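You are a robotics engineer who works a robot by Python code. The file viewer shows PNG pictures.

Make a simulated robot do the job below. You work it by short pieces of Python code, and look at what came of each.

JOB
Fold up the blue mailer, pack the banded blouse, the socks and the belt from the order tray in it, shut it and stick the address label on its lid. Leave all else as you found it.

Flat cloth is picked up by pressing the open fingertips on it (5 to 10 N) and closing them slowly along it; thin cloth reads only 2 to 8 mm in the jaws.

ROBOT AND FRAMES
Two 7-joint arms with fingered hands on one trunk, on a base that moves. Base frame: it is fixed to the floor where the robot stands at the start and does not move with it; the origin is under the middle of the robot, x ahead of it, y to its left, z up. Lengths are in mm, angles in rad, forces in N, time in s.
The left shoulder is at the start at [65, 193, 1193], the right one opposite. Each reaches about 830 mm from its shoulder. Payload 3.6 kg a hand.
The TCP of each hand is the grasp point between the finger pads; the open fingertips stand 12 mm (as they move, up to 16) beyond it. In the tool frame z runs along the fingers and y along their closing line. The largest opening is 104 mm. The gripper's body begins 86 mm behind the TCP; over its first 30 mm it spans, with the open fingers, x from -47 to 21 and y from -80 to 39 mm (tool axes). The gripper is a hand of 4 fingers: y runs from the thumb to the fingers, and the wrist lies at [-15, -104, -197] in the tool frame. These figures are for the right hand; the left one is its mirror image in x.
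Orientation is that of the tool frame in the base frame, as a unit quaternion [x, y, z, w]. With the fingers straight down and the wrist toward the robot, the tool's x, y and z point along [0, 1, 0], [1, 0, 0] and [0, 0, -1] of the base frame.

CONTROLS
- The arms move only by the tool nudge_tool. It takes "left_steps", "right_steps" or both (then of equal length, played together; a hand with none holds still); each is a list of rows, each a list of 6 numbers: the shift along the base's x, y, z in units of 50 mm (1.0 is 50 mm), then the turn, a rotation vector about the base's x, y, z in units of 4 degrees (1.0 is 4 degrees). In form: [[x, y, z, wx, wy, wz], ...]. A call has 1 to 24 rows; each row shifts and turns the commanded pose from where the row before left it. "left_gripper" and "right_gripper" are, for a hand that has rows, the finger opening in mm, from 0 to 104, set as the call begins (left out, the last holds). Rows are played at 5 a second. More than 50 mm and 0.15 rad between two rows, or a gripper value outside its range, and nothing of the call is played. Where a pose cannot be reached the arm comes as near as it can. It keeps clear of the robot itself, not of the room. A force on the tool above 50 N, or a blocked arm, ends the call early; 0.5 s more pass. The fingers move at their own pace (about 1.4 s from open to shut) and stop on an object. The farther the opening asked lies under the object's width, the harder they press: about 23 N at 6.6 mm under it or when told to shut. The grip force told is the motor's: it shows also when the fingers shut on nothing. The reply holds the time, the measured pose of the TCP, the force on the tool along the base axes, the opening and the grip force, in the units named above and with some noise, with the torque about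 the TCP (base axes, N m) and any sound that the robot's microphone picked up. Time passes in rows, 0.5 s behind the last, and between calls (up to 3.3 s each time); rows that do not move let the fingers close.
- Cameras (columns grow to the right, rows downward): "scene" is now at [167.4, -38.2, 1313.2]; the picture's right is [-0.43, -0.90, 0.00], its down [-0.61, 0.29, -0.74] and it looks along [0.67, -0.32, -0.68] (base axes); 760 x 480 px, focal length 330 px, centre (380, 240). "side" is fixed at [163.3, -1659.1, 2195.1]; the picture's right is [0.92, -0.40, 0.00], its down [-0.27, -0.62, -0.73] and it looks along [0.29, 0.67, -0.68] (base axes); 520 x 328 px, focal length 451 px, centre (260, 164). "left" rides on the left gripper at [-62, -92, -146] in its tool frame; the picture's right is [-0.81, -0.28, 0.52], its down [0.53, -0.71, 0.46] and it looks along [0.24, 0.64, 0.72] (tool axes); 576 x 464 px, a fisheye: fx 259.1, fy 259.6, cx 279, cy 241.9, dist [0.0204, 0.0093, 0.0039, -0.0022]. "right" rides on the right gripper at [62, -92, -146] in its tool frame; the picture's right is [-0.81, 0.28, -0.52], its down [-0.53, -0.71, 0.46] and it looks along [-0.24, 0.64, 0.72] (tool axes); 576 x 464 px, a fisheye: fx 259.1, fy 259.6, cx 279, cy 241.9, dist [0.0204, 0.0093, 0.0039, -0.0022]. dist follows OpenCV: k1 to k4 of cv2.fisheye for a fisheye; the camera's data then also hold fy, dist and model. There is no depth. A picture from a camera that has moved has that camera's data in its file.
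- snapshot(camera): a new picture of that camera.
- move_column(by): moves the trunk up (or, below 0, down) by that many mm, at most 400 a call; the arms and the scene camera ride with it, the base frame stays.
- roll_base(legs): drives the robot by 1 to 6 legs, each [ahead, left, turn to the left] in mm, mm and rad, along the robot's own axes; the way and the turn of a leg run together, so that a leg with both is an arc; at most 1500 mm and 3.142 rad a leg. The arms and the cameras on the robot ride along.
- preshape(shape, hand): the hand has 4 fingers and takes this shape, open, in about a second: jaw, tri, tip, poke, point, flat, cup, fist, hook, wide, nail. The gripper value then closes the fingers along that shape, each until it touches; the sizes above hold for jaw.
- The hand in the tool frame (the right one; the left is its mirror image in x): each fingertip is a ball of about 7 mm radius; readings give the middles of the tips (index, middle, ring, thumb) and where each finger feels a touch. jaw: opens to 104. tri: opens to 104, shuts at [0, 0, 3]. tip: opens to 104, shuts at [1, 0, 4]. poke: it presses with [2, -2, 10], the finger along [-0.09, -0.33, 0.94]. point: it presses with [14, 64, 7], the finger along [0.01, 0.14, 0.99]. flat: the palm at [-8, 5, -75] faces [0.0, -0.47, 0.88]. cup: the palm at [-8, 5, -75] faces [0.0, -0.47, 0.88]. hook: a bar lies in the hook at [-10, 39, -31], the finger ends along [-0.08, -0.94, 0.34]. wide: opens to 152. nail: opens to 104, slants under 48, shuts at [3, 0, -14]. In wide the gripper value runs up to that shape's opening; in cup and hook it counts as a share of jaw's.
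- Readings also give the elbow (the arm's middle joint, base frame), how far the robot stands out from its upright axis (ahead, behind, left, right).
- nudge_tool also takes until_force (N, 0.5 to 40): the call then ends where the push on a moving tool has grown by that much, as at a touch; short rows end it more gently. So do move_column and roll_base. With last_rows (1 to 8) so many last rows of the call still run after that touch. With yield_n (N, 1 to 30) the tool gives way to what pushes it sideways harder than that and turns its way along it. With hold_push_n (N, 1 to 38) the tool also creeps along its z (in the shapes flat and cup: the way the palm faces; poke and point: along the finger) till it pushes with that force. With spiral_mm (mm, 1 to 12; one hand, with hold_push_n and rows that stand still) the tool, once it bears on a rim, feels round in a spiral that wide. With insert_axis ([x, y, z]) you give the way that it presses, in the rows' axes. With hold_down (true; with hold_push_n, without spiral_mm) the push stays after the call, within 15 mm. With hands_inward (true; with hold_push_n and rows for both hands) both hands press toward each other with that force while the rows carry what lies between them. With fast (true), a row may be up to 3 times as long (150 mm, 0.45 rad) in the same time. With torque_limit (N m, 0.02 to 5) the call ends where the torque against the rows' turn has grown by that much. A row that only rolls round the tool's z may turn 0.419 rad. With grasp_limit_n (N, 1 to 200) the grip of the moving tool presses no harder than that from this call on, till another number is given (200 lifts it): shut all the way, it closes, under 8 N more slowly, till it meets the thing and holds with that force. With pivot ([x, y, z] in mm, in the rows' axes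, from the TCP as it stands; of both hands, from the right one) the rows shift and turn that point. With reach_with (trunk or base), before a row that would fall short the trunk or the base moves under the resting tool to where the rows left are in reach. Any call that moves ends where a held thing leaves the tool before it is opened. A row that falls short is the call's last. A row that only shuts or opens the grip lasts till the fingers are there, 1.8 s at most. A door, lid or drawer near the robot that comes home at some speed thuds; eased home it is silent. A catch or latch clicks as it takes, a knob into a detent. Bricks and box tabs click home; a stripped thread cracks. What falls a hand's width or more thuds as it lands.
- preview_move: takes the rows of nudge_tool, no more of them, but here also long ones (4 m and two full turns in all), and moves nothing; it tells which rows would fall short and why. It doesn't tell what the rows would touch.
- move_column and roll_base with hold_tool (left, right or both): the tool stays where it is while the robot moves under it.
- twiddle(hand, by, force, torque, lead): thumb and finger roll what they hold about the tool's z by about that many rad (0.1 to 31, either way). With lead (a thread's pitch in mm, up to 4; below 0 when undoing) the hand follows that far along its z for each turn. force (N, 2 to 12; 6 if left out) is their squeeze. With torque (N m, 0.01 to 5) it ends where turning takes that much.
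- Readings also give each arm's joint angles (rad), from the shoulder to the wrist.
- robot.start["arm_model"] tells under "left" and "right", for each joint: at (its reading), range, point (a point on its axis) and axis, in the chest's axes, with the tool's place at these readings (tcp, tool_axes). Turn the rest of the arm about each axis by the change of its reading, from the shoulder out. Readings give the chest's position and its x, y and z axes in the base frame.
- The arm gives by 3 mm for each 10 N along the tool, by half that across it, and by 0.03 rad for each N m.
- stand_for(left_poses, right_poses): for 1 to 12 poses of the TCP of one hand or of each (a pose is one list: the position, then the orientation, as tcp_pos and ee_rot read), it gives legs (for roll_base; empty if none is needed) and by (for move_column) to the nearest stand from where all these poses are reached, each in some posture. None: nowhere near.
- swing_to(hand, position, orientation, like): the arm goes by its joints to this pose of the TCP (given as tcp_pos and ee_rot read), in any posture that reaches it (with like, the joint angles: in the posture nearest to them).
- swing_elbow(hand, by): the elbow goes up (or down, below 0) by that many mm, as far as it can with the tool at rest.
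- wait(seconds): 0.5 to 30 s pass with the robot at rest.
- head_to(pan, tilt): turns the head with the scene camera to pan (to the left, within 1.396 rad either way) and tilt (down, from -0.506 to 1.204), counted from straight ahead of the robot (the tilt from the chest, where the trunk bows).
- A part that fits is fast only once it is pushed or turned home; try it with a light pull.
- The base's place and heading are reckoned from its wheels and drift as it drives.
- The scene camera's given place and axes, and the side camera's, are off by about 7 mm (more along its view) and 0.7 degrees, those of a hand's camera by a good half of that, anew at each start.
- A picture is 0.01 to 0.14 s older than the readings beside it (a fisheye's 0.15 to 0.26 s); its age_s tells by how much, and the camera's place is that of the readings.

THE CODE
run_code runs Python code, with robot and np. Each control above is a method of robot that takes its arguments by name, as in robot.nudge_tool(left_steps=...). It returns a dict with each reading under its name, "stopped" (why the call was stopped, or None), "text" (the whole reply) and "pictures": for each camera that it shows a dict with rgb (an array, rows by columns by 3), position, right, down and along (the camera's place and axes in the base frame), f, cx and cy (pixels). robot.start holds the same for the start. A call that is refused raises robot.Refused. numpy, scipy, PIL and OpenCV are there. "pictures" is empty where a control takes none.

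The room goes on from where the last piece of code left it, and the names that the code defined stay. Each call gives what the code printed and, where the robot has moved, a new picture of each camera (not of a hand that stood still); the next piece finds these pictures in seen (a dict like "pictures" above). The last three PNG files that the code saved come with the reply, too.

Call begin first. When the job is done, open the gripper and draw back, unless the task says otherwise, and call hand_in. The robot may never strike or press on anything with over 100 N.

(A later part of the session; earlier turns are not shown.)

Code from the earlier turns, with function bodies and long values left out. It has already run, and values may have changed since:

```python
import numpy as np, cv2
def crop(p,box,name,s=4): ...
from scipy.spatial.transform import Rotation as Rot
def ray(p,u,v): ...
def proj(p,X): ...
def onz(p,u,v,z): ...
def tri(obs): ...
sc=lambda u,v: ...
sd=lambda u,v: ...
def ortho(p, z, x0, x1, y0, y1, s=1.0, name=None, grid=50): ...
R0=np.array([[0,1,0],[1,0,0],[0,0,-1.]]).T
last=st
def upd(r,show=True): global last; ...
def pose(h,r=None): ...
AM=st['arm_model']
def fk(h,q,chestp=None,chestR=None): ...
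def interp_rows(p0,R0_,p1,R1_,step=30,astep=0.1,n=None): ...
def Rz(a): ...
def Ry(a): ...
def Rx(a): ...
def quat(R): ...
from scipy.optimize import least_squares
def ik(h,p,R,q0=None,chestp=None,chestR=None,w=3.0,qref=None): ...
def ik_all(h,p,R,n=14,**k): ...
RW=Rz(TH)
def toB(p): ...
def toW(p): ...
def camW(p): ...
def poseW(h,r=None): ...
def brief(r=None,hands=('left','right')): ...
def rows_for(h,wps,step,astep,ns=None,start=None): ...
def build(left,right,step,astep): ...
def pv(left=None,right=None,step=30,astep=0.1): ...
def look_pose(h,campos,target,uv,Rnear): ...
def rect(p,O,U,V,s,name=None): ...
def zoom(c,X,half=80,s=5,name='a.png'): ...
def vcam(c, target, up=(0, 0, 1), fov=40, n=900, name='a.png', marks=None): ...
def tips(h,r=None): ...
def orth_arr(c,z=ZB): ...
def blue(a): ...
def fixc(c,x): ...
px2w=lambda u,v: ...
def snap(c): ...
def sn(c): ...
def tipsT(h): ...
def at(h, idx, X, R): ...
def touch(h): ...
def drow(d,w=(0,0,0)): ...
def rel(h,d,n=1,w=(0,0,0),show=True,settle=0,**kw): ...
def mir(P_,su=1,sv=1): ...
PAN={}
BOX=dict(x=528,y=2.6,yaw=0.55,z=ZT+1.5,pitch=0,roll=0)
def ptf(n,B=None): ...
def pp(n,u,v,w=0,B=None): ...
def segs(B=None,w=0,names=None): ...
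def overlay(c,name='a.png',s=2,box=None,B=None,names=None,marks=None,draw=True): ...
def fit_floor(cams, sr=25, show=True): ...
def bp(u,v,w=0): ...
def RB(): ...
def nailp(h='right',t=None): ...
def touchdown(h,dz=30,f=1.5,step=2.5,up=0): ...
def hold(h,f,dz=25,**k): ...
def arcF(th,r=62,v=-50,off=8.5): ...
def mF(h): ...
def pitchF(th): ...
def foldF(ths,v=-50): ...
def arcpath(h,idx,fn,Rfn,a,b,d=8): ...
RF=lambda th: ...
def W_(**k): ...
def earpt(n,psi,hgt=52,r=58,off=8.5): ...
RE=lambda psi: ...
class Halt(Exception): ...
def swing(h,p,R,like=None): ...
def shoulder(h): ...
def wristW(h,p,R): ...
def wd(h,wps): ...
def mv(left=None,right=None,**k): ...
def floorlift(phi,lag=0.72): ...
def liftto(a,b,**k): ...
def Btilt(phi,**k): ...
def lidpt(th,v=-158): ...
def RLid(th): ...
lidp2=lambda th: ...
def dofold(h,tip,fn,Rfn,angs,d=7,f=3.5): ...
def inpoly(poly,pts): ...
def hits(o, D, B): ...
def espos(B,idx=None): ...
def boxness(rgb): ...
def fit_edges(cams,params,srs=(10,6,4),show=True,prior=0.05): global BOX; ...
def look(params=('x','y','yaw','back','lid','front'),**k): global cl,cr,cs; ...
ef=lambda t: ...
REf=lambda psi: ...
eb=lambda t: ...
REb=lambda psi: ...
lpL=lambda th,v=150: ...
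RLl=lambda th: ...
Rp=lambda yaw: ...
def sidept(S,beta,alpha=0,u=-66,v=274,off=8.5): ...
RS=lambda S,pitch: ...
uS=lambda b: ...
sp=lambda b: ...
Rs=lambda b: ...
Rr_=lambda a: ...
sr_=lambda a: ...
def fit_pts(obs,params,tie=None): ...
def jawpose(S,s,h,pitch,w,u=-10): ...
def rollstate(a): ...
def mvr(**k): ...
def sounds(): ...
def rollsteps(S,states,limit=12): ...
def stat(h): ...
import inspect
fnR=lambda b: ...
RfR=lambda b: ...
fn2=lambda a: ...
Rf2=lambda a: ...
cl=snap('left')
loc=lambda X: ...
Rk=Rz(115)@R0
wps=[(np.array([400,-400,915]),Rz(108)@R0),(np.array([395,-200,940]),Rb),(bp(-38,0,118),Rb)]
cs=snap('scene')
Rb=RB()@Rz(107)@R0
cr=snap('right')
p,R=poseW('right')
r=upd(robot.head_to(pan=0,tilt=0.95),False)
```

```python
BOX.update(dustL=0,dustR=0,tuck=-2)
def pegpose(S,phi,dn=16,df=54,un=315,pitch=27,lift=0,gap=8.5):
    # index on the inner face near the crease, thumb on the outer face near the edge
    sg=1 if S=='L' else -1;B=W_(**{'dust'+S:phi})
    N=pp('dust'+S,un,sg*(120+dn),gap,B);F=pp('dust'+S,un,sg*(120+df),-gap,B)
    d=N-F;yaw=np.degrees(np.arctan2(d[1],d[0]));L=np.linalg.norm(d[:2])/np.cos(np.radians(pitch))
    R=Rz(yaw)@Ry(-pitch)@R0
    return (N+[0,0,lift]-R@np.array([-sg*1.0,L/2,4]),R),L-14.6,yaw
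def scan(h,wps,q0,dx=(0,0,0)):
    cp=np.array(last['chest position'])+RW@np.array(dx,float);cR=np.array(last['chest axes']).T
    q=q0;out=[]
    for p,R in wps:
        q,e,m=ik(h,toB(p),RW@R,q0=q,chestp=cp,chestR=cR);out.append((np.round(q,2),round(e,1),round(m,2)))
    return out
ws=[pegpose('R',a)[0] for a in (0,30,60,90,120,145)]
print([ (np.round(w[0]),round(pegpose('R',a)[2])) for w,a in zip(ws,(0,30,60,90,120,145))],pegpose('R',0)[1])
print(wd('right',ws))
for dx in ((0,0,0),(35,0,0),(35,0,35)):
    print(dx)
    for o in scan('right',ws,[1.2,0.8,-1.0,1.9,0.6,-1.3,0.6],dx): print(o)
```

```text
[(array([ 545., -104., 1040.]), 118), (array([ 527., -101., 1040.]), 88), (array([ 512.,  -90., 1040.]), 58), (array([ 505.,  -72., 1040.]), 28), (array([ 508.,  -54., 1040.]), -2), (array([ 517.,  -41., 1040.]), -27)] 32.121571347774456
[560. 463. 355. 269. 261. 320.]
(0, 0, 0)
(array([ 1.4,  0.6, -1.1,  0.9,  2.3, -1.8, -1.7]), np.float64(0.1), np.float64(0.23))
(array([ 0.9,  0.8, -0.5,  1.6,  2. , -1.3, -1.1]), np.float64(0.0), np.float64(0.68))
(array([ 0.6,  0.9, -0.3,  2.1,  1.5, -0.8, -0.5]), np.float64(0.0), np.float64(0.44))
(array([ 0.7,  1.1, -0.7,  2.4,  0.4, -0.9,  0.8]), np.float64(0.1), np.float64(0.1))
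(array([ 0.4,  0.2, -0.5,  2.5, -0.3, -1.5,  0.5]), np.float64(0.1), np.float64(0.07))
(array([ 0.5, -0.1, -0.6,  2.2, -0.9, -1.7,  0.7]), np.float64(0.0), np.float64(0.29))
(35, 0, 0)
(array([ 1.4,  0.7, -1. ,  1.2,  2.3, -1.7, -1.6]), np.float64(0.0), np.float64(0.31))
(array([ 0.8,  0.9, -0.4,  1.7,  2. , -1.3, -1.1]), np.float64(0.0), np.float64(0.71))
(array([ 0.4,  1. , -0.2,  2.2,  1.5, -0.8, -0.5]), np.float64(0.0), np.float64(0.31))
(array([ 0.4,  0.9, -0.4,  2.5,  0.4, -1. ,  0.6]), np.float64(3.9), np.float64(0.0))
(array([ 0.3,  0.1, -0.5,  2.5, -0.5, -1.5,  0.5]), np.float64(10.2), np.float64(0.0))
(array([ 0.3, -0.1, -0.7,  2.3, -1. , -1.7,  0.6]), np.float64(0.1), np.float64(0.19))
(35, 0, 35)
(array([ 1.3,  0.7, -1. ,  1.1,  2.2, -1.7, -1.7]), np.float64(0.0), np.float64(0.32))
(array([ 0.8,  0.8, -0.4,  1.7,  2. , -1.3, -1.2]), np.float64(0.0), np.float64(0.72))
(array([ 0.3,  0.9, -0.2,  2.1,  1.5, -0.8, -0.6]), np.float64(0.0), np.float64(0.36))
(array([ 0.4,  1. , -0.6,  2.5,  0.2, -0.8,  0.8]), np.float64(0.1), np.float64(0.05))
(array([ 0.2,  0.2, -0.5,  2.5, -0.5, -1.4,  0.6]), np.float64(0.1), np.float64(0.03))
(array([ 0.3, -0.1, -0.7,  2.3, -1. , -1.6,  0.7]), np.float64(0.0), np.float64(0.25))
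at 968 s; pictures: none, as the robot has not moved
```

```python
r=upd(robot.move_column(by=25),False)
r=upd(robot.swing_elbow(hand='left',by=120),False);print(r['left_joint angles'],toW(r['left_elbow']),poseW('left')[0])
Rh=RB()@Rz(-90)@R0
wps=[(np.array([380,330,1000]),Rz(-82)@Ry(-10)@R0),(bp(-40,70,125),Rh)]
print(wd('left',wps));pv(left=wps+[(bp(-44,68,28),Rh)])
mv(left=wps,step=25,show=False,lg=14,settle=1);print(last['left_joint angles'],toW(last['left_elbow']))
look(('x','y','yaw'))
ortho(cl,840,320,540,-110,200,3,'a.png')
```

```text
[-0.641, 1.248, 0.894, 1.51, 2.351, -1.555, -1.531] [  39.   542.3 1234.5] [ 347.2  493.7 1086.4]
[392. 352.]
every row is in reach
[-1.047, 2.56, 0.543, 2.091, 1.983, -0.086, -0.642] [ 346.2  397.4 1363.9]
{'x': 434.9, 'y': 44.6, 'yaw': 3.7} n 673 med 0.86
at 974 s; pictures: scene, right, left, side, a.png
```

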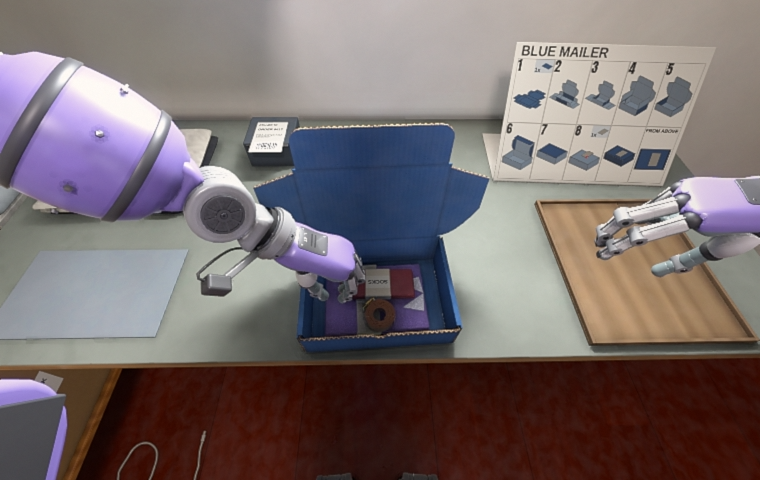

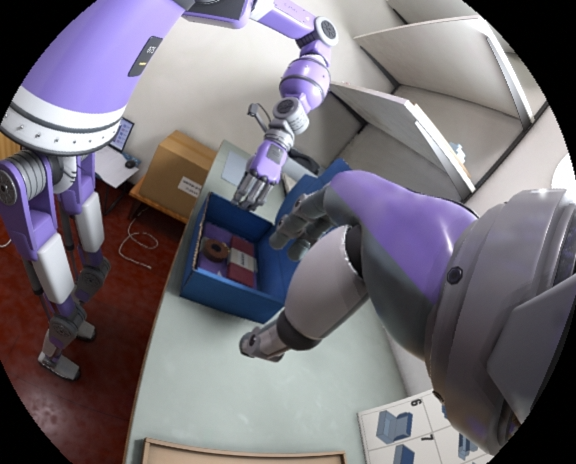

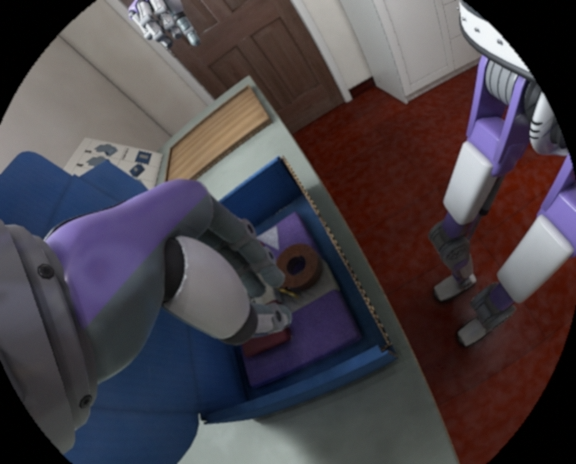

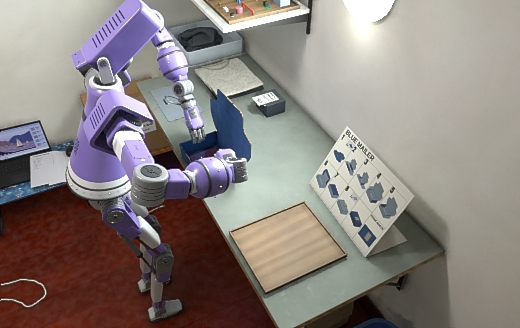

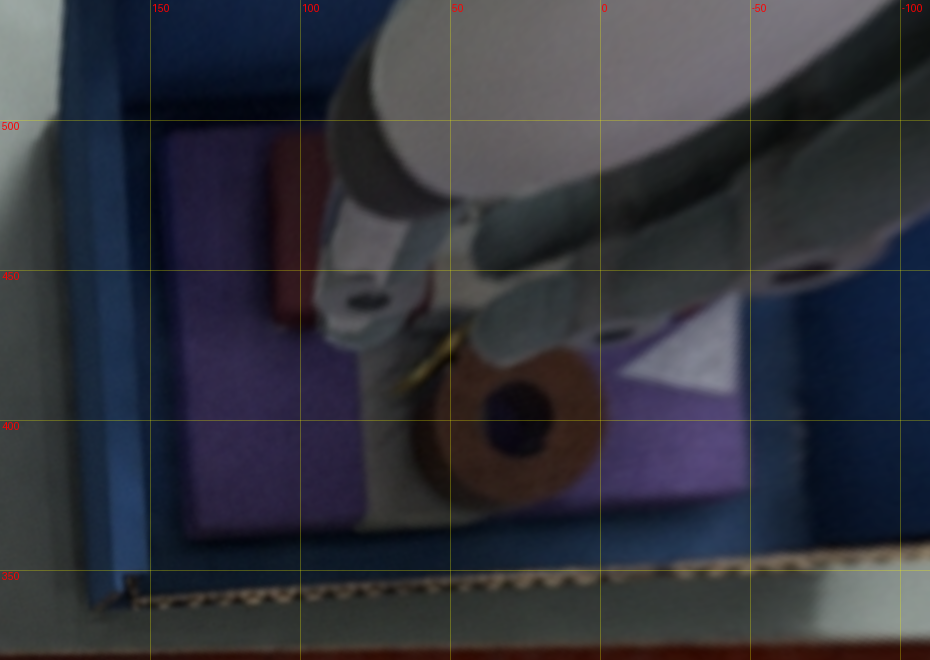

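```python
w=(np.array([370,370,990]),Rz(-75)@Ry(-10)@R0);pv(left=w)
mv(left=w,step=25,show=False)
q,e,m=ik('left',toB(w[0]),RW@w[1],q0=[0.9,0.8,-0.6,1.9,1.4,-1.4,-0.8]);print(q,e,m,last['left_joint angles'])
q0=np.array(last['left_joint angles'])
for t in np.linspace(0,1,6):
    P_,R_,pts=fk('left',q0+(q-q0)*t);print(toW(P_).round(),toW(pts[3]).round())
```

```text
every row is in reach
[ 1.   1.6 -1.3  1.9  2.4 -0.9 -1.6] 0.040510057981250076 0.4500563635243897 [-0.703, 1.438, 0.531, 1.883, 2.246, -0.979, -1.466]
[371. 371. 990.] [  79.  547. 1262.]
[377. 350. 988.] [  96.  547. 1262.]
[379. 343. 989.] [ 107.  548. 1270.]
[379. 346. 990.] [ 111.  548. 1281.]
[376. 357. 991.] [ 106.  549. 1292.]
[370. 370. 990.] [  95.  549. 1298.]
at 977 s; pictures: scene, left, side
```

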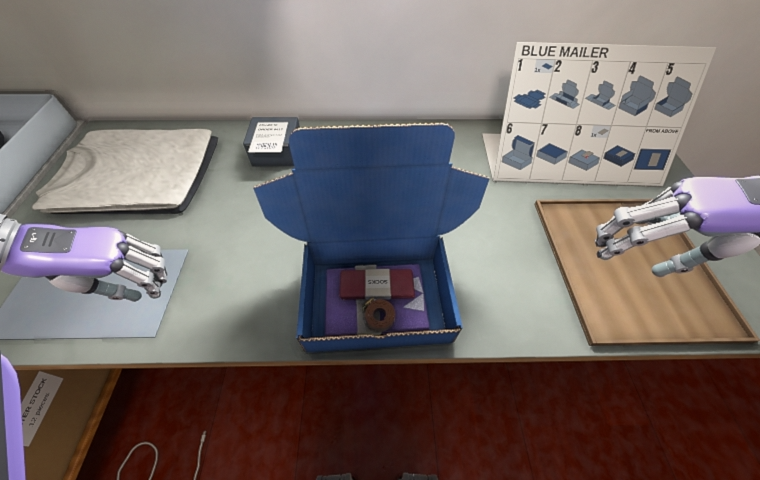

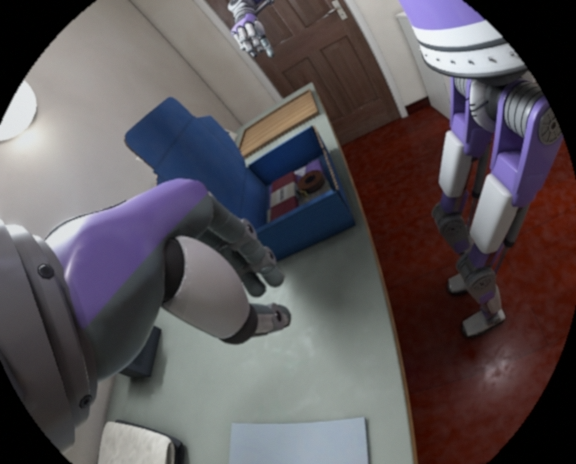

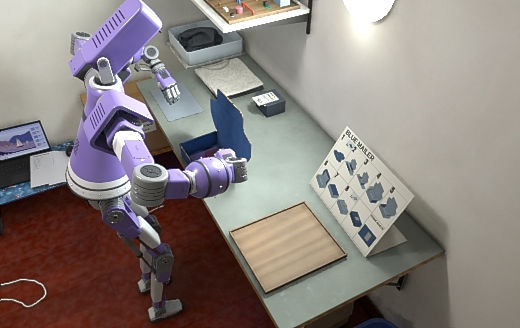

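```python
w=(np.array([370,310,990]),Rz(-70)@Ry(-5)@R0)
q,e,m=ik('left',toB(w[0]),RW@w[1],q0=[0.9,0.8,-0.6,1.9,1.4,-1.4,-0.8],qref=np.array([0.8,0.8,-0.6,2.0,1.4,-1.4,-0.8]));print(q,e,m)
q0=np.array(last['left_joint angles'])
for t in np.linspace(0,1,6):
    P_,R_,pts=fk('left',q0+(q-q0)*t);print(toW(P_).round(),toW(pts[3]).round())
swing('left',*w,like=q)
wps=[(bp(-42,70,125),Rh)];pv(left=wps+[(bp(-44,68,28),Rh)])
mv(left=wps,step=25,show=False,lg=14);print(last['left_joint angles'],toW(last['left_elbow']))
mv(left=(bp(-44,68,45),Rh),step=15,show=False,until_force=2);print(last['stopped'],touch('left'))
if not last['stopped']: hold('left',14)
print(touch('left'),loc(tips('left')))
```

```text
[ 0.6  1.6 -0.9  2.1  2.  -0.7 -1.1] 0.18369841993639122 0.3880076564255157
[371. 371. 990.] [  79.  547. 1262.]
[375. 346. 987.] [  92.  547. 1262.]
[377. 329. 986.] [ 103.  548. 1267.]
[377. 318. 987.] [ 109.  548. 1275.]
[374. 312. 988.] [ 111.  548. 1285.]
[370. 310. 990.] [ 106.  549. 1294.]
left [369.9 310.4 989.3] [-0.552, 1.58, 0.258, 2.1, 2.028, -0.675, -1.086] None
left hand would fall short: row 8, 9, 10, 11 (row 8: joint 1, 2 at its end (1 is at the shoulder); short by 6.0 mm and 0.0 rad; another posture of the arm reaches the last pose; with reach_with the robot looks for a place from which the rows are in reach)
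[-1.112, 2.555, 0.569, 2.066, 1.95, -0.096, -0.634] [ 340.6  396.8 1359.5]
t=983.2 stop=None
 l pW=[386.5 112.9 927.3] F=[-0.2 -0.1  0.1] T=[-0.01, -0.02, -0.02] w=11.9 gf=0.1
 r pW=[ 370.8 -261.9 1080.6] F=[-0.3 -0.2  0.1] T=[0.0, 0.02, 0.02] w=71.6 gf=0.0
  * left hand out of reach, approached as far as the arm can: row 2 (row 2: joint 1, 2 at its end (1 is at the shoulder); short by 8.0 mm and 0.0 rad)
Traceback (most recent call last):
  File "code135", line 9, in <module>
    mv(left=(bp(-44,68,45),Rh),step=15,show=False,until_force=2);print(last['stopped'],touch('left'))
    ~~^^^^^^^^^^^^^^^^^^^^^^^^^^^^^^^^^^^^^^^^^^^^^^^^^^^^^^^^^^
  File "code48", line 16, in mv
    return _mv2(left=left,right=right,**k)
  File "code46", line 7, in mv
    brief(r);raise Halt('move fell short or stopped')
             ^^^^^^^^^^^^^^^^^^^^^^^^^^^^^^^^^^^^^^^^
Halt: move fell short or stopped
at 983 s; pictures: scene, left, side
```

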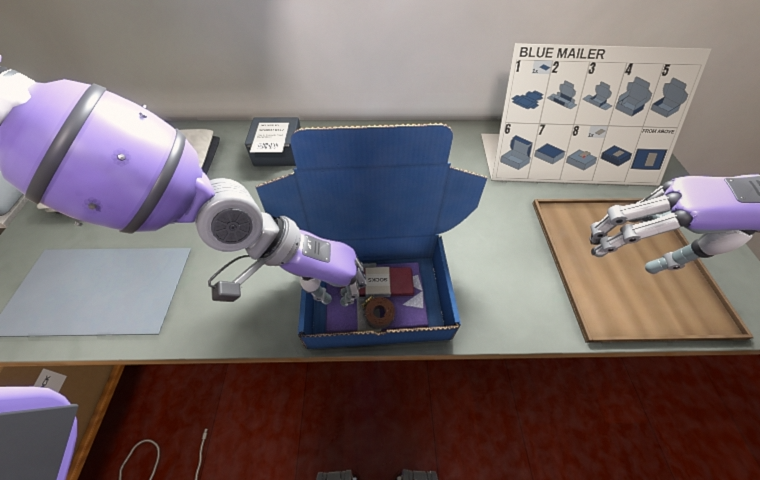

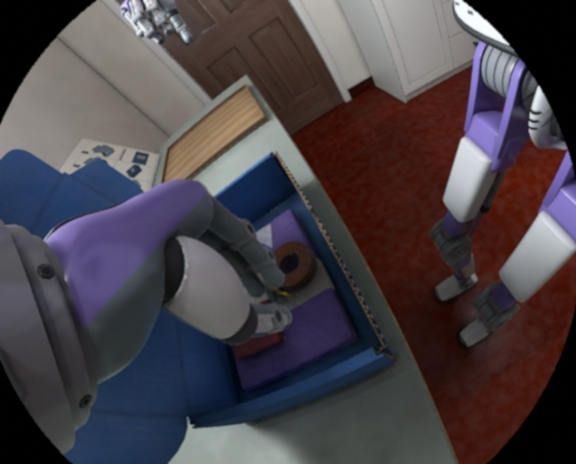

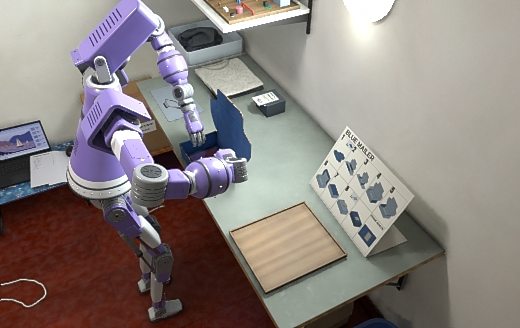

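```python
def ik2(h,p,R,j2,q0=(0.9,0.8,-0.6,1.9,1.4,-1.4,-0.8)):
    rg=np.array(AM[h]['range']);pB,RB_=toB(p),RW@R
    def f(q):
        P_,R_,_=fk(h,q);return np.r_[P_-pB,200*Rot.from_matrix(R_@RB_.T).as_rotvec(),100*(q[1]-j2)]
    q0=np.array(q0,float);q0[1]=j2
    s=least_squares(f,q0,bounds=(rg[:,0],rg[:,1]),max_nfev=100)
    return s.x,np.linalg.norm(s.fun[:6]),np.min(np.minimum(s.x-rg[:,0],rg[:,1]-s.x))
def swingpath(h,q):
    q0=np.array(last[h+'_joint angles'])
    for t in np.linspace(0,1,6):
        P_,R_,pts=fk(h,q0+(q-q0)*t);print(toW(P_).round(),toW(pts[3]).round())
w=(np.array([370,310,1000]),Rz(-70)@Ry(-5)@R0)
p,R=poseW('left');mv(left=[(p+[0,5,30],R),w],step=25,show=False)
for j2 in (0.6,0.8,1.0): print(j2,ik2('left',*w,j2))
q=ik2('left',*w,0.8)[0];swingpath('left',q)
```

```text
0.6 (array([ 0.1,  0.6,  0.4,  2.1,  1.4, -1.8, -0.9]), np.float64(1.7922846720059828e-12), np.float64(0.25536426425856984))
0.8 (array([-0. ,  0.8,  0.3,  2.1,  1.5, -1.5, -0.9]), np.float64(2.4192267950991146e-13), np.float64(0.40476794290309837))
1.0 (array([-0.1,  1. ,  0.2,  2.1,  1.6, -1.3, -0.9]), np.float64(1.533464039414581e-13), np.float64(0.4047360839441203))
[ 372.  309. 1001.] [ 103.  548. 1293.]
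[ 365.  330. 1006.] [  71.  546. 1262.]
[ 359.  340. 1006.] [  50.  537. 1222.]
[ 357.  340. 1003.] [  43.  520. 1177.]
[ 361.  329. 1000.] [  51.  496. 1133.]
[ 370.  310. 1000.] [  72.  466. 1092.]
at 986 s; pictures: scene, left, side
```

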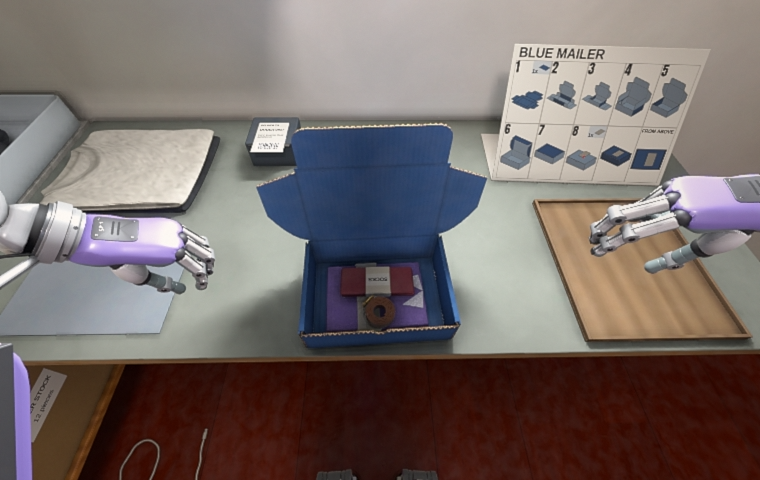

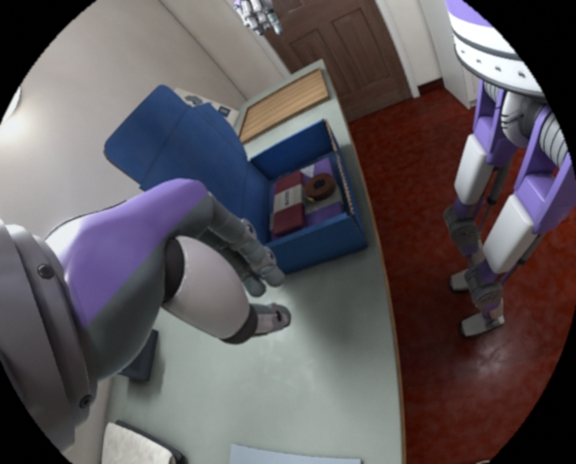

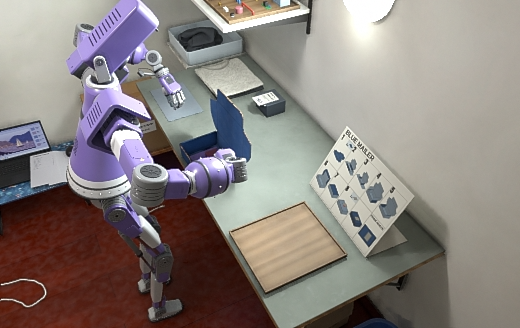

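```python
def pvt(left=None,right=None,step=30,astep=0.1):
    d=build(left,right,step,astep)
    if len(list(d.values())[0])>24: d=build(left,right,step*4,astep*4)
    t=robot.preview_move(**{k:[[float(x) for x in row] for row in v] for k,v in d.items()})['text']
    t='\n'.join(l for l in t.split('\n') if 'fingertips at' not in l)
    if 'every row is in reach' not in t: raise Halt(t)
swing('left',*w,like=q)
wps=[(bp(-42,70,125),Rh)];pvt(left=wps+[(bp(-44,68,28),Rh)])
mv(left=wps,step=25,show=False,lg=14);print(last['left_joint angles'],toW(last['left_elbow']))
look(('x','y','yaw'))
mv(left=(bp(-44,68,45),Rh),step=15,show=False,until_force=2);print(last['stopped'],touch('left'))
if not last['stopped']: hold('left',14)
print(touch('left'),loc(tips('left')))
```

```text
left [ 369.9  310.7 1001. ] [-0.009, 0.826, 0.278, 2.117, 1.522, -1.504, -0.887] None
[0.435, 0.511, -0.476, 2.07, 1.091, -1.534, -0.717] [ 175.7  379.7 1042.4]
{'x': 434.5, 'y': 45.2, 'yaw': 3.6} n 662 med 0.63
None None
left holds [387.7 108.1 849.7] [-0.5  2.1 11.3]
[[-10.9, 14.7, 11.5], None, None, [-3.1, -17.3, 12.3]] [[-48.6  52.1  25.1]
 [-31.5  51.2  26.1]
 [-13.9  50.8  29.3]
 [-42.9  81.1  26.8]]
at 997 s; pictures: scene, left, side
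```

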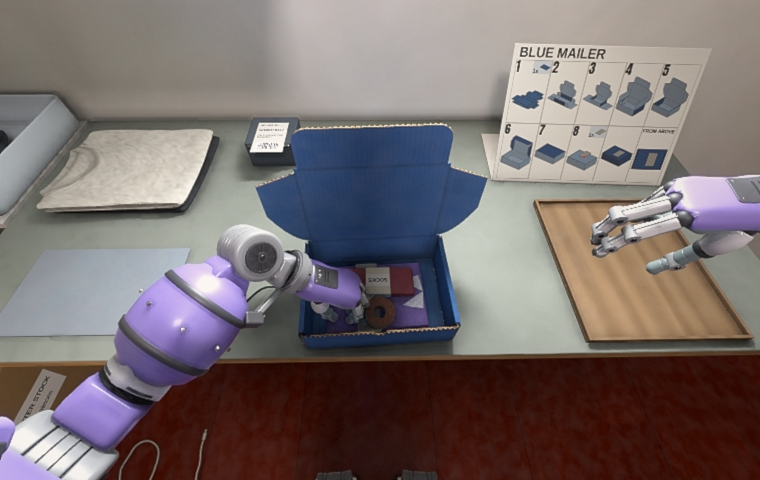

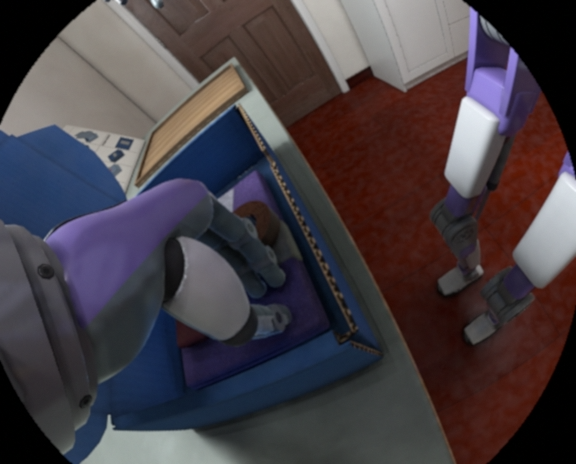

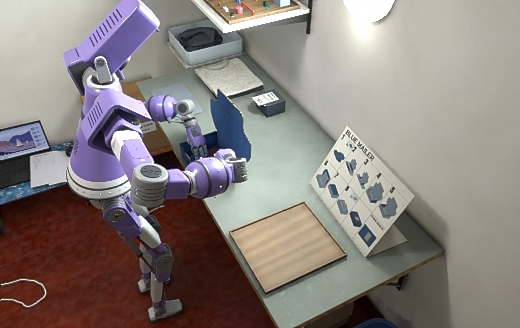

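```python
upd(robot.preshape(shape='tip',hand='right'),False)
rel('right',[0,0,0],4,show=False,right_gripper=31.0,grasp_limit_n=200);print(tipsT('right'))
w=(np.array([450,-220,1090]),Rz(95)@Ry(-25)@R0)
for j2 in (0.7,0.9,1.1): print(j2,ik2('right',*w,j2,q0=[1,0.9,-0.6,1.5,2,-1.3,-1.2]))
q=ik2('right',*w,0.9,q0=[1,0.9,-0.6,1.5,2,-1.3,-1.2])[0];print(last['right_joint angles']);swingpath('right',q)
swing('right',*w,like=q)
w0=pegpose('R',0,pitch=25,lift=40)[0]
wps=[w0]+[pegpose('R',a,pitch=25)[0] for a in (0,20,40,60,80,100,120,140)]
print(wd('right',wps));pv(right=wps)
```

```text
[[  0.   22.1   3.4]
 [ -8.5  -4.9 -46.4]
 [-25.   -7.2 -54.3]
 [ -0.6 -23.8   3.6]]
0.7 (array([ 0.7,  0.7,  0.1,  1.5,  1.8, -2. , -1.2]), np.float64(5.001613762266877e-13), np.float64(0.05507400850545063))
0.9 (array([ 0.7,  0.9, -0.2,  1.5,  2. , -1.8, -1.3]), np.float64(8.301809573956041e-13), np.float64(0.2557198957386069))
1.1 (array([ 0.8,  1.1, -0.5,  1.5,  2.3, -1.6, -1.4]), np.float64(3.7081880378536533e-13), np.float64(0.44663409889626116))
[0.958, 1.689, -1.108, 1.894, 2.63, -1.061, -1.641]
[ 370. -261. 1079.] [  83. -462. 1320.]
[ 393. -241. 1088.] [ 118. -459. 1289.]
[ 414. -227. 1096.] [ 149. -451. 1255.]
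[ 432. -219. 1100.] [ 173. -436. 1218.]
[ 444. -217. 1099.] [ 191. -415. 1181.]
[ 450. -220. 1090.] [ 202. -390. 1145.]
right [ 449.2 -221.3 1089.7] [0.663, 0.899, -0.154, 1.517, 2.039, -1.749, -1.276] None
[577. 585. 523. 455. 385. 325. 290. 294. 334.]
every row is in reach
at 1003 s; pictures: scene, right, side
```

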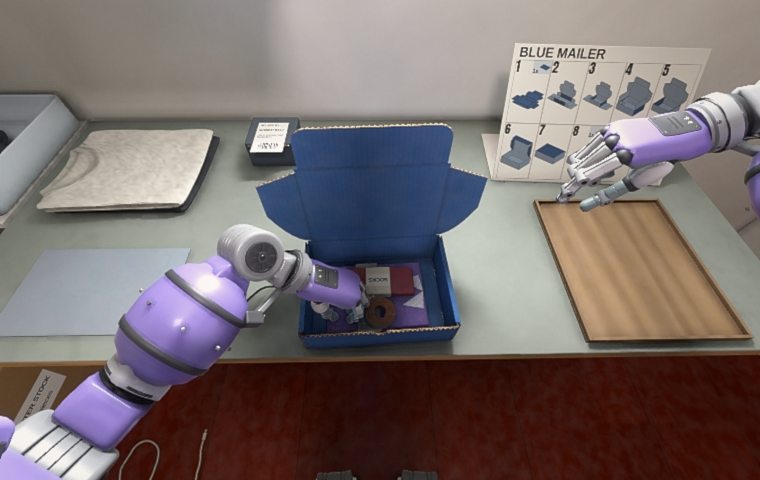

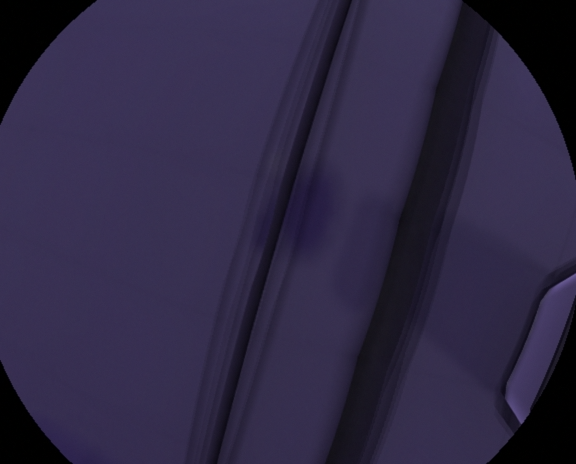

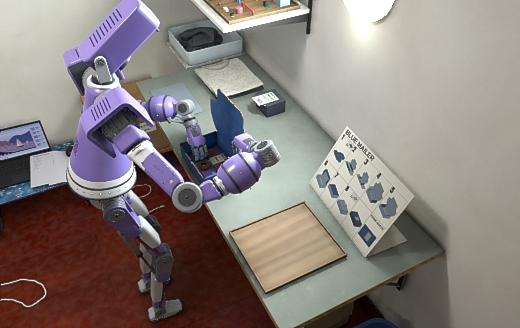

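```python
print(shoulder('right'))
r=upd(robot.roll_base(legs=[[25,0,0]],hold_tool='both'),False);print(r['stopped'],r.get('left_still pressing with'),r['left_wrist_force'],shoulder('right'))
r=upd(robot.swing_elbow(hand='right',by=50),False);print(r['right_joint angles'])
if not r.get('left_still pressing with'):
    r=upd(robot.nudge_tool(left_steps=[[0]*6]*5,hold_push_n=14,hold_down=True),False);print(r.get('left_still pressing with'),r['left_wrist_force'])
look(('x','y','yaw'));fit_edges([cs,cl,cr],['x','y','yaw','lid','tuck'])
w0=pegpose('R',0,pitch=25,lift=32)[0]
wps=[w0]+[pegpose('R',a,pitch=25)[0] for a in (0,20,40,60,80,100,120,140)]
print(wd('right',wps));pvt(right=wps)
mv(right=w0,step=18,show=False,until_force=2,settle=2);print(last['stopped'],last['right_joint angles'])
cs,cr=snap('scene'),snap('right')
def floc(S,X,B=None):
    R,t=ptf('dust'+S,B);l=(np.array(X)-t)@R;l[...,1]=np.abs(l[...,1])-120;return l
print(floc('R',tips('right')))
vcam(cs,pp('dustR',320,-150),fov=25,name='a.png',marks=[pp('dustR',333,-120),pp('dustR',308,-186)])
overlay(cr,'b.png',s=2)
```

```text
[  80.5 -148.7 1303.3]
None 14 [-0.7, 2.5, 12.9] [ 105.3 -148.6 1304.3]
[0.627, 1.133, -0.353, 1.621, 2.251, -1.545, -1.375]
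{'x': 434.7, 'y': 44.2, 'yaw': 3.6} n 659 med 0.51
{'x': 434.6, 'y': 44.2, 'yaw': 3.6, 'lid': 8.9, 'tuck': -4.0} n 659 med 0.5
[555. 561. 501. 433. 364. 304. 269. 273. 315.]
None [1.182, 0.518, -0.677, 0.984, 1.953, -1.913, -1.559]
[[345.8  14.7   7.5]
 [379.2  52.9 -19.2]
 [385.2  51.1 -36.6]
 [326.   52.3  -9.9]]
at 1013 s; pictures: scene, right, side, a.png, b.png
```

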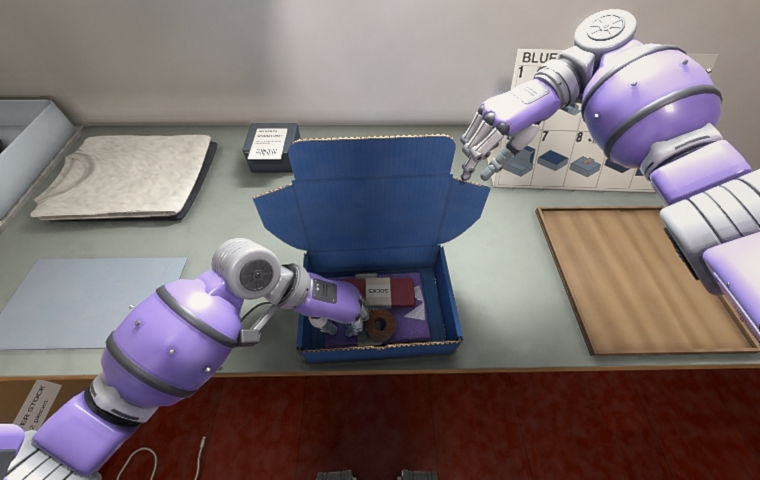

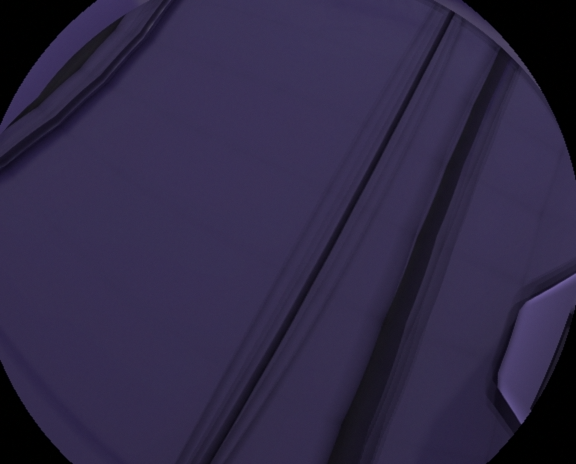

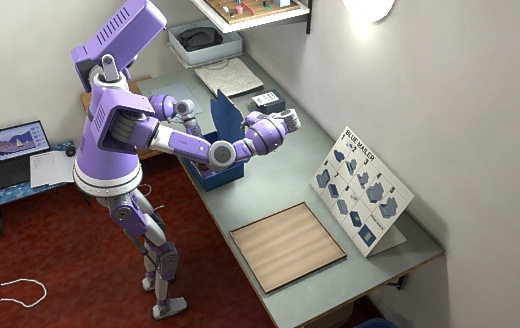

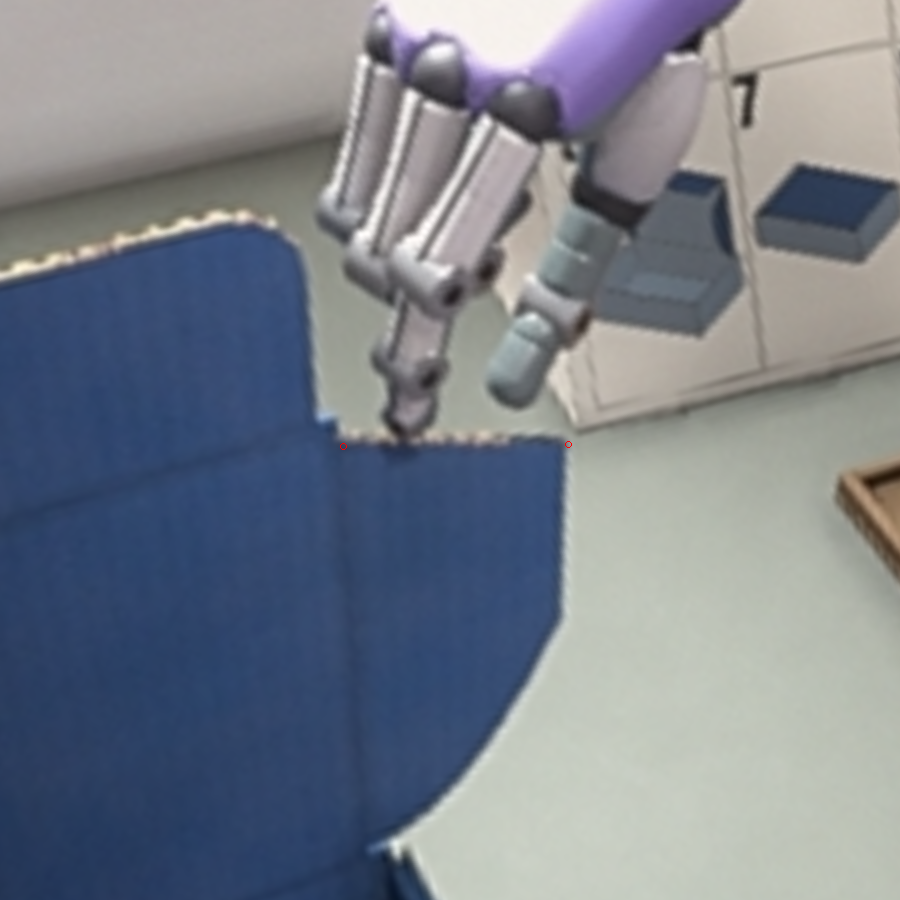

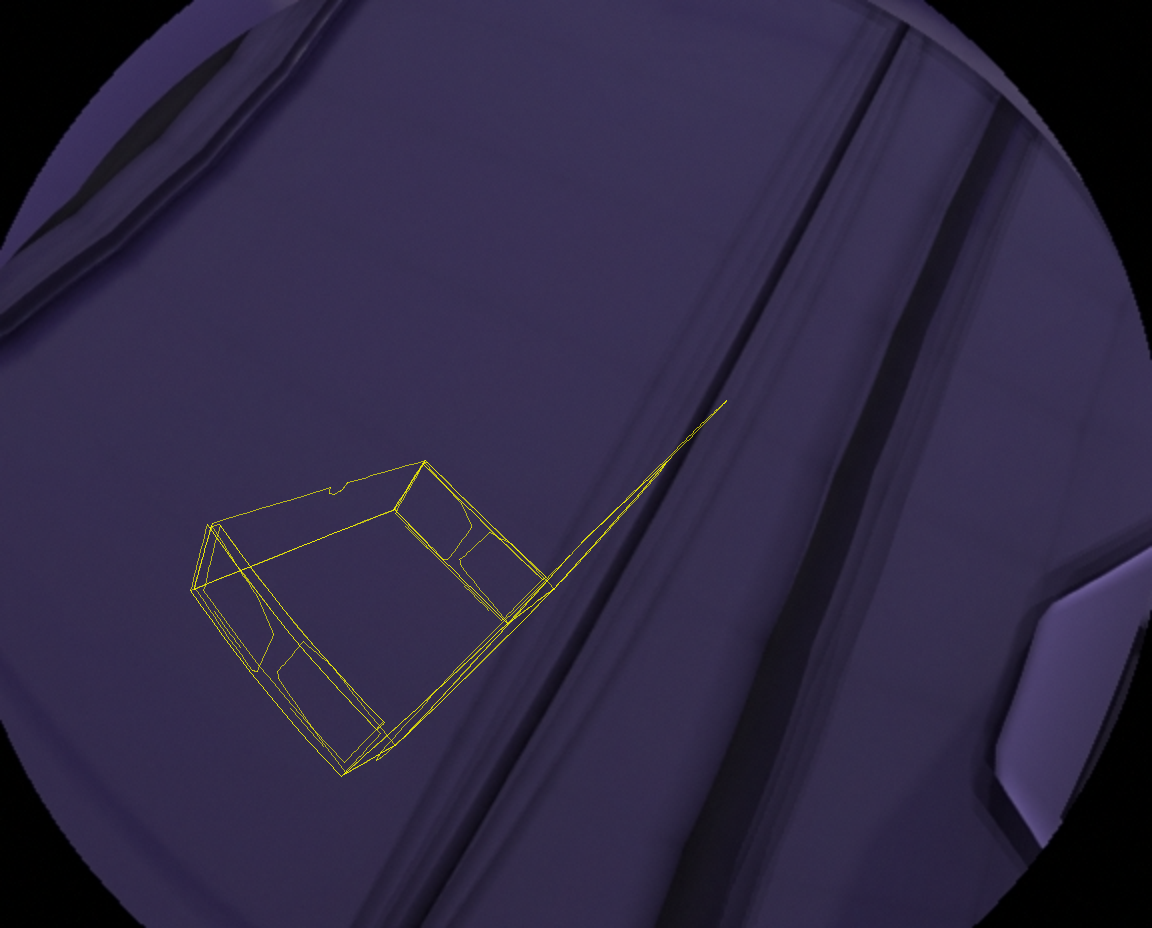

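```python
PG=dict(pitch=25,un=309)
w=pegpose('R',0,gap=10,**PG)[0];print(wd('right',w))
mv(right=w,step=5,show=False,until_force=2,settle=2);print(last['stopped'],touch('right'),mF('right'));print(floc('R',tips('right'))[[0,3]])
def pegturn(S,angs,f=4,**k):
    h='left' if S=='L' else 'right'
    for a,b in zip(angs[:-1],angs[1:]):
        n=int(np.ceil(abs(b-a)/5))
        mvr(**{h:[pegpose(S,t,**k)[0] for t in np.linspace(a,b,n+1)[1:]]},step=12,astep=0.1,show=False,settle=2,until_force=f)
        print(b,last['stopped'],mF(h),last[h+'_torque'],last[h+'_grip_width'],tipsT(h)[[0,3]].tolist(),touch(h))
        if last['stopped']: raise Halt('force')
if not last['stopped']:
    pegturn('R',[0,20,45],**PG)
    BOX.update(dustR=35)
    cs,cl=snap('scene'),snap('left');fit_edges([cs,cl],['x','y','yaw','lid','dustR'])
    overlay(cs,'a.png',s=3,box=(330,80,600,380))
```

```text
[572.]
None None [0.2 0.  0.2]
[[310.4  18.7   8.1]
 [290.8  55.1 -11.8]]
20 None [ 0.2 -1.2  0.9] [0.04, -0.03, 0.05] 32.3 [[0.0, 22.1, 3.4], [-1.3, -23.4, 3.1]] [[-5.0, 20.8, 3.5], None, None, [4.8, -21.5, 4.4]]
45 None [ 0.8 -1.2  0. ] [-0.02, -0.04, 0.09] 29.4 [[1.5, 19.7, 3.5], [-3.4, -22.7, 2.6]] [[-4.9, 17.6, 3.0], None, None, [4.2, -20.7, 2.8]]
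{'x': 435.5, 'y': 44.1, 'yaw': 3.6, 'lid': 11.0, 'dustR': 36.8} n 455 med 0.49
at 1019 s; pictures: scene, right, side, a.png
```

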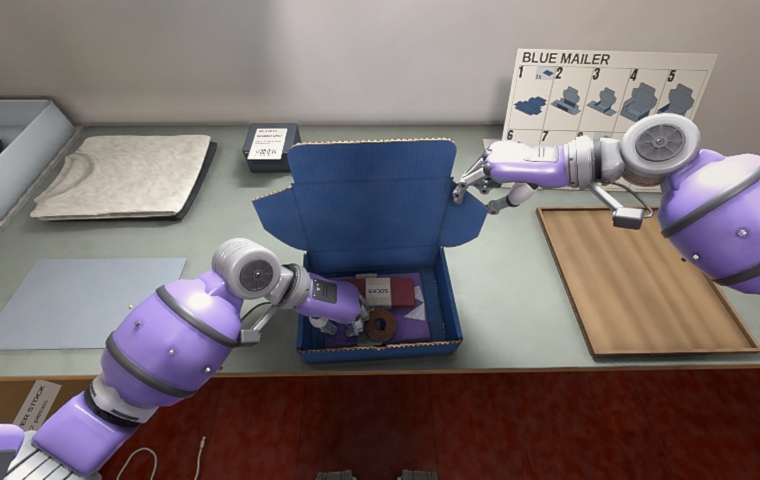

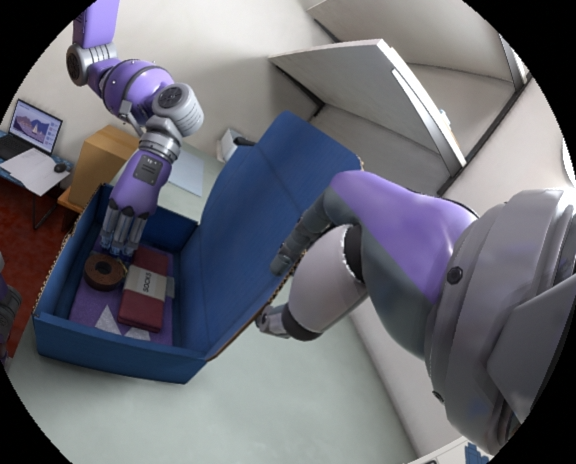

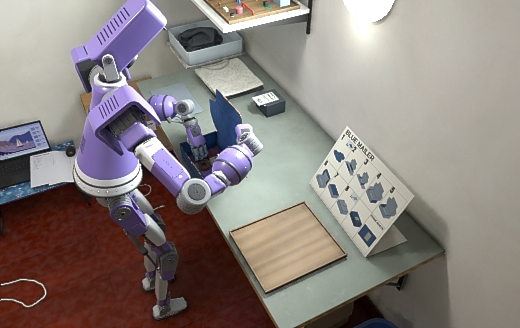

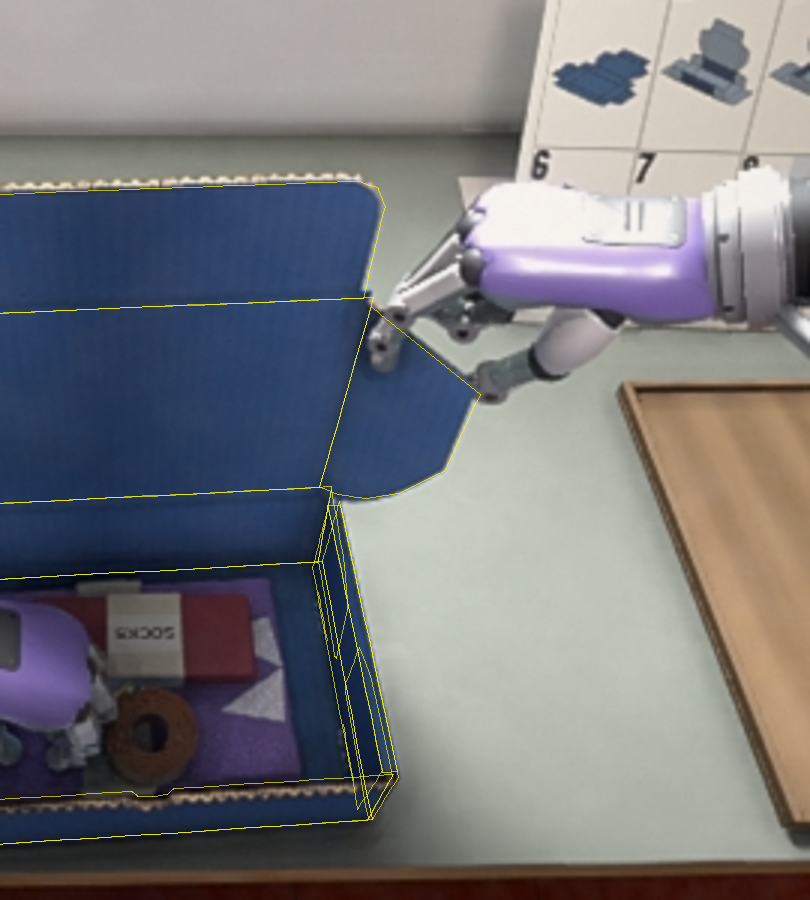

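```python
NOM=dict(x=434.6,y=44.2,yaw=3.6,back=81.5,lid=8.9)
BOX.update(NOM)
pegturn('R',[45,75,105],**PG)
BOX.update(dustR=96)
look(('x','y','yaw','lid','dustR'))
print(floc('R',tips('right'))[[0,3]])
overlay(cs,'a.png',s=3,box=(330,80,600,380));overlay(cr,'b.png',s=2)
```

```text
75 None [ 0.1 -1.2  0.3] [-0.07, -0.03, 0.08] 29.3 [[1.1, 21.6, 4.3], [-3.4, -22.7, 2.6]] [[-4.7, 20.6, 2.4], None, None, [3.3, -22.0, 4.0]]
105 None [ 0.1 -1.5  0.5] [-0.05, 0.0, 0.06] 29.8 [[1.1, 22.3, 3.5], [-3.4, -22.7, 2.6]] [[-5.2, 21.2, 3.0], None, None, [4.5, -20.9, 3.8]]
{'x': 435.5, 'y': 43.9, 'yaw': 3.5, 'lid': 10.4, 'dustR': 101.9} n 570 med 0.48
[[310.1  16.2   9.7]
 [293.2  53.6  -9.4]]
at 1023 s; pictures: scene, right, side, a.png, b.png
```

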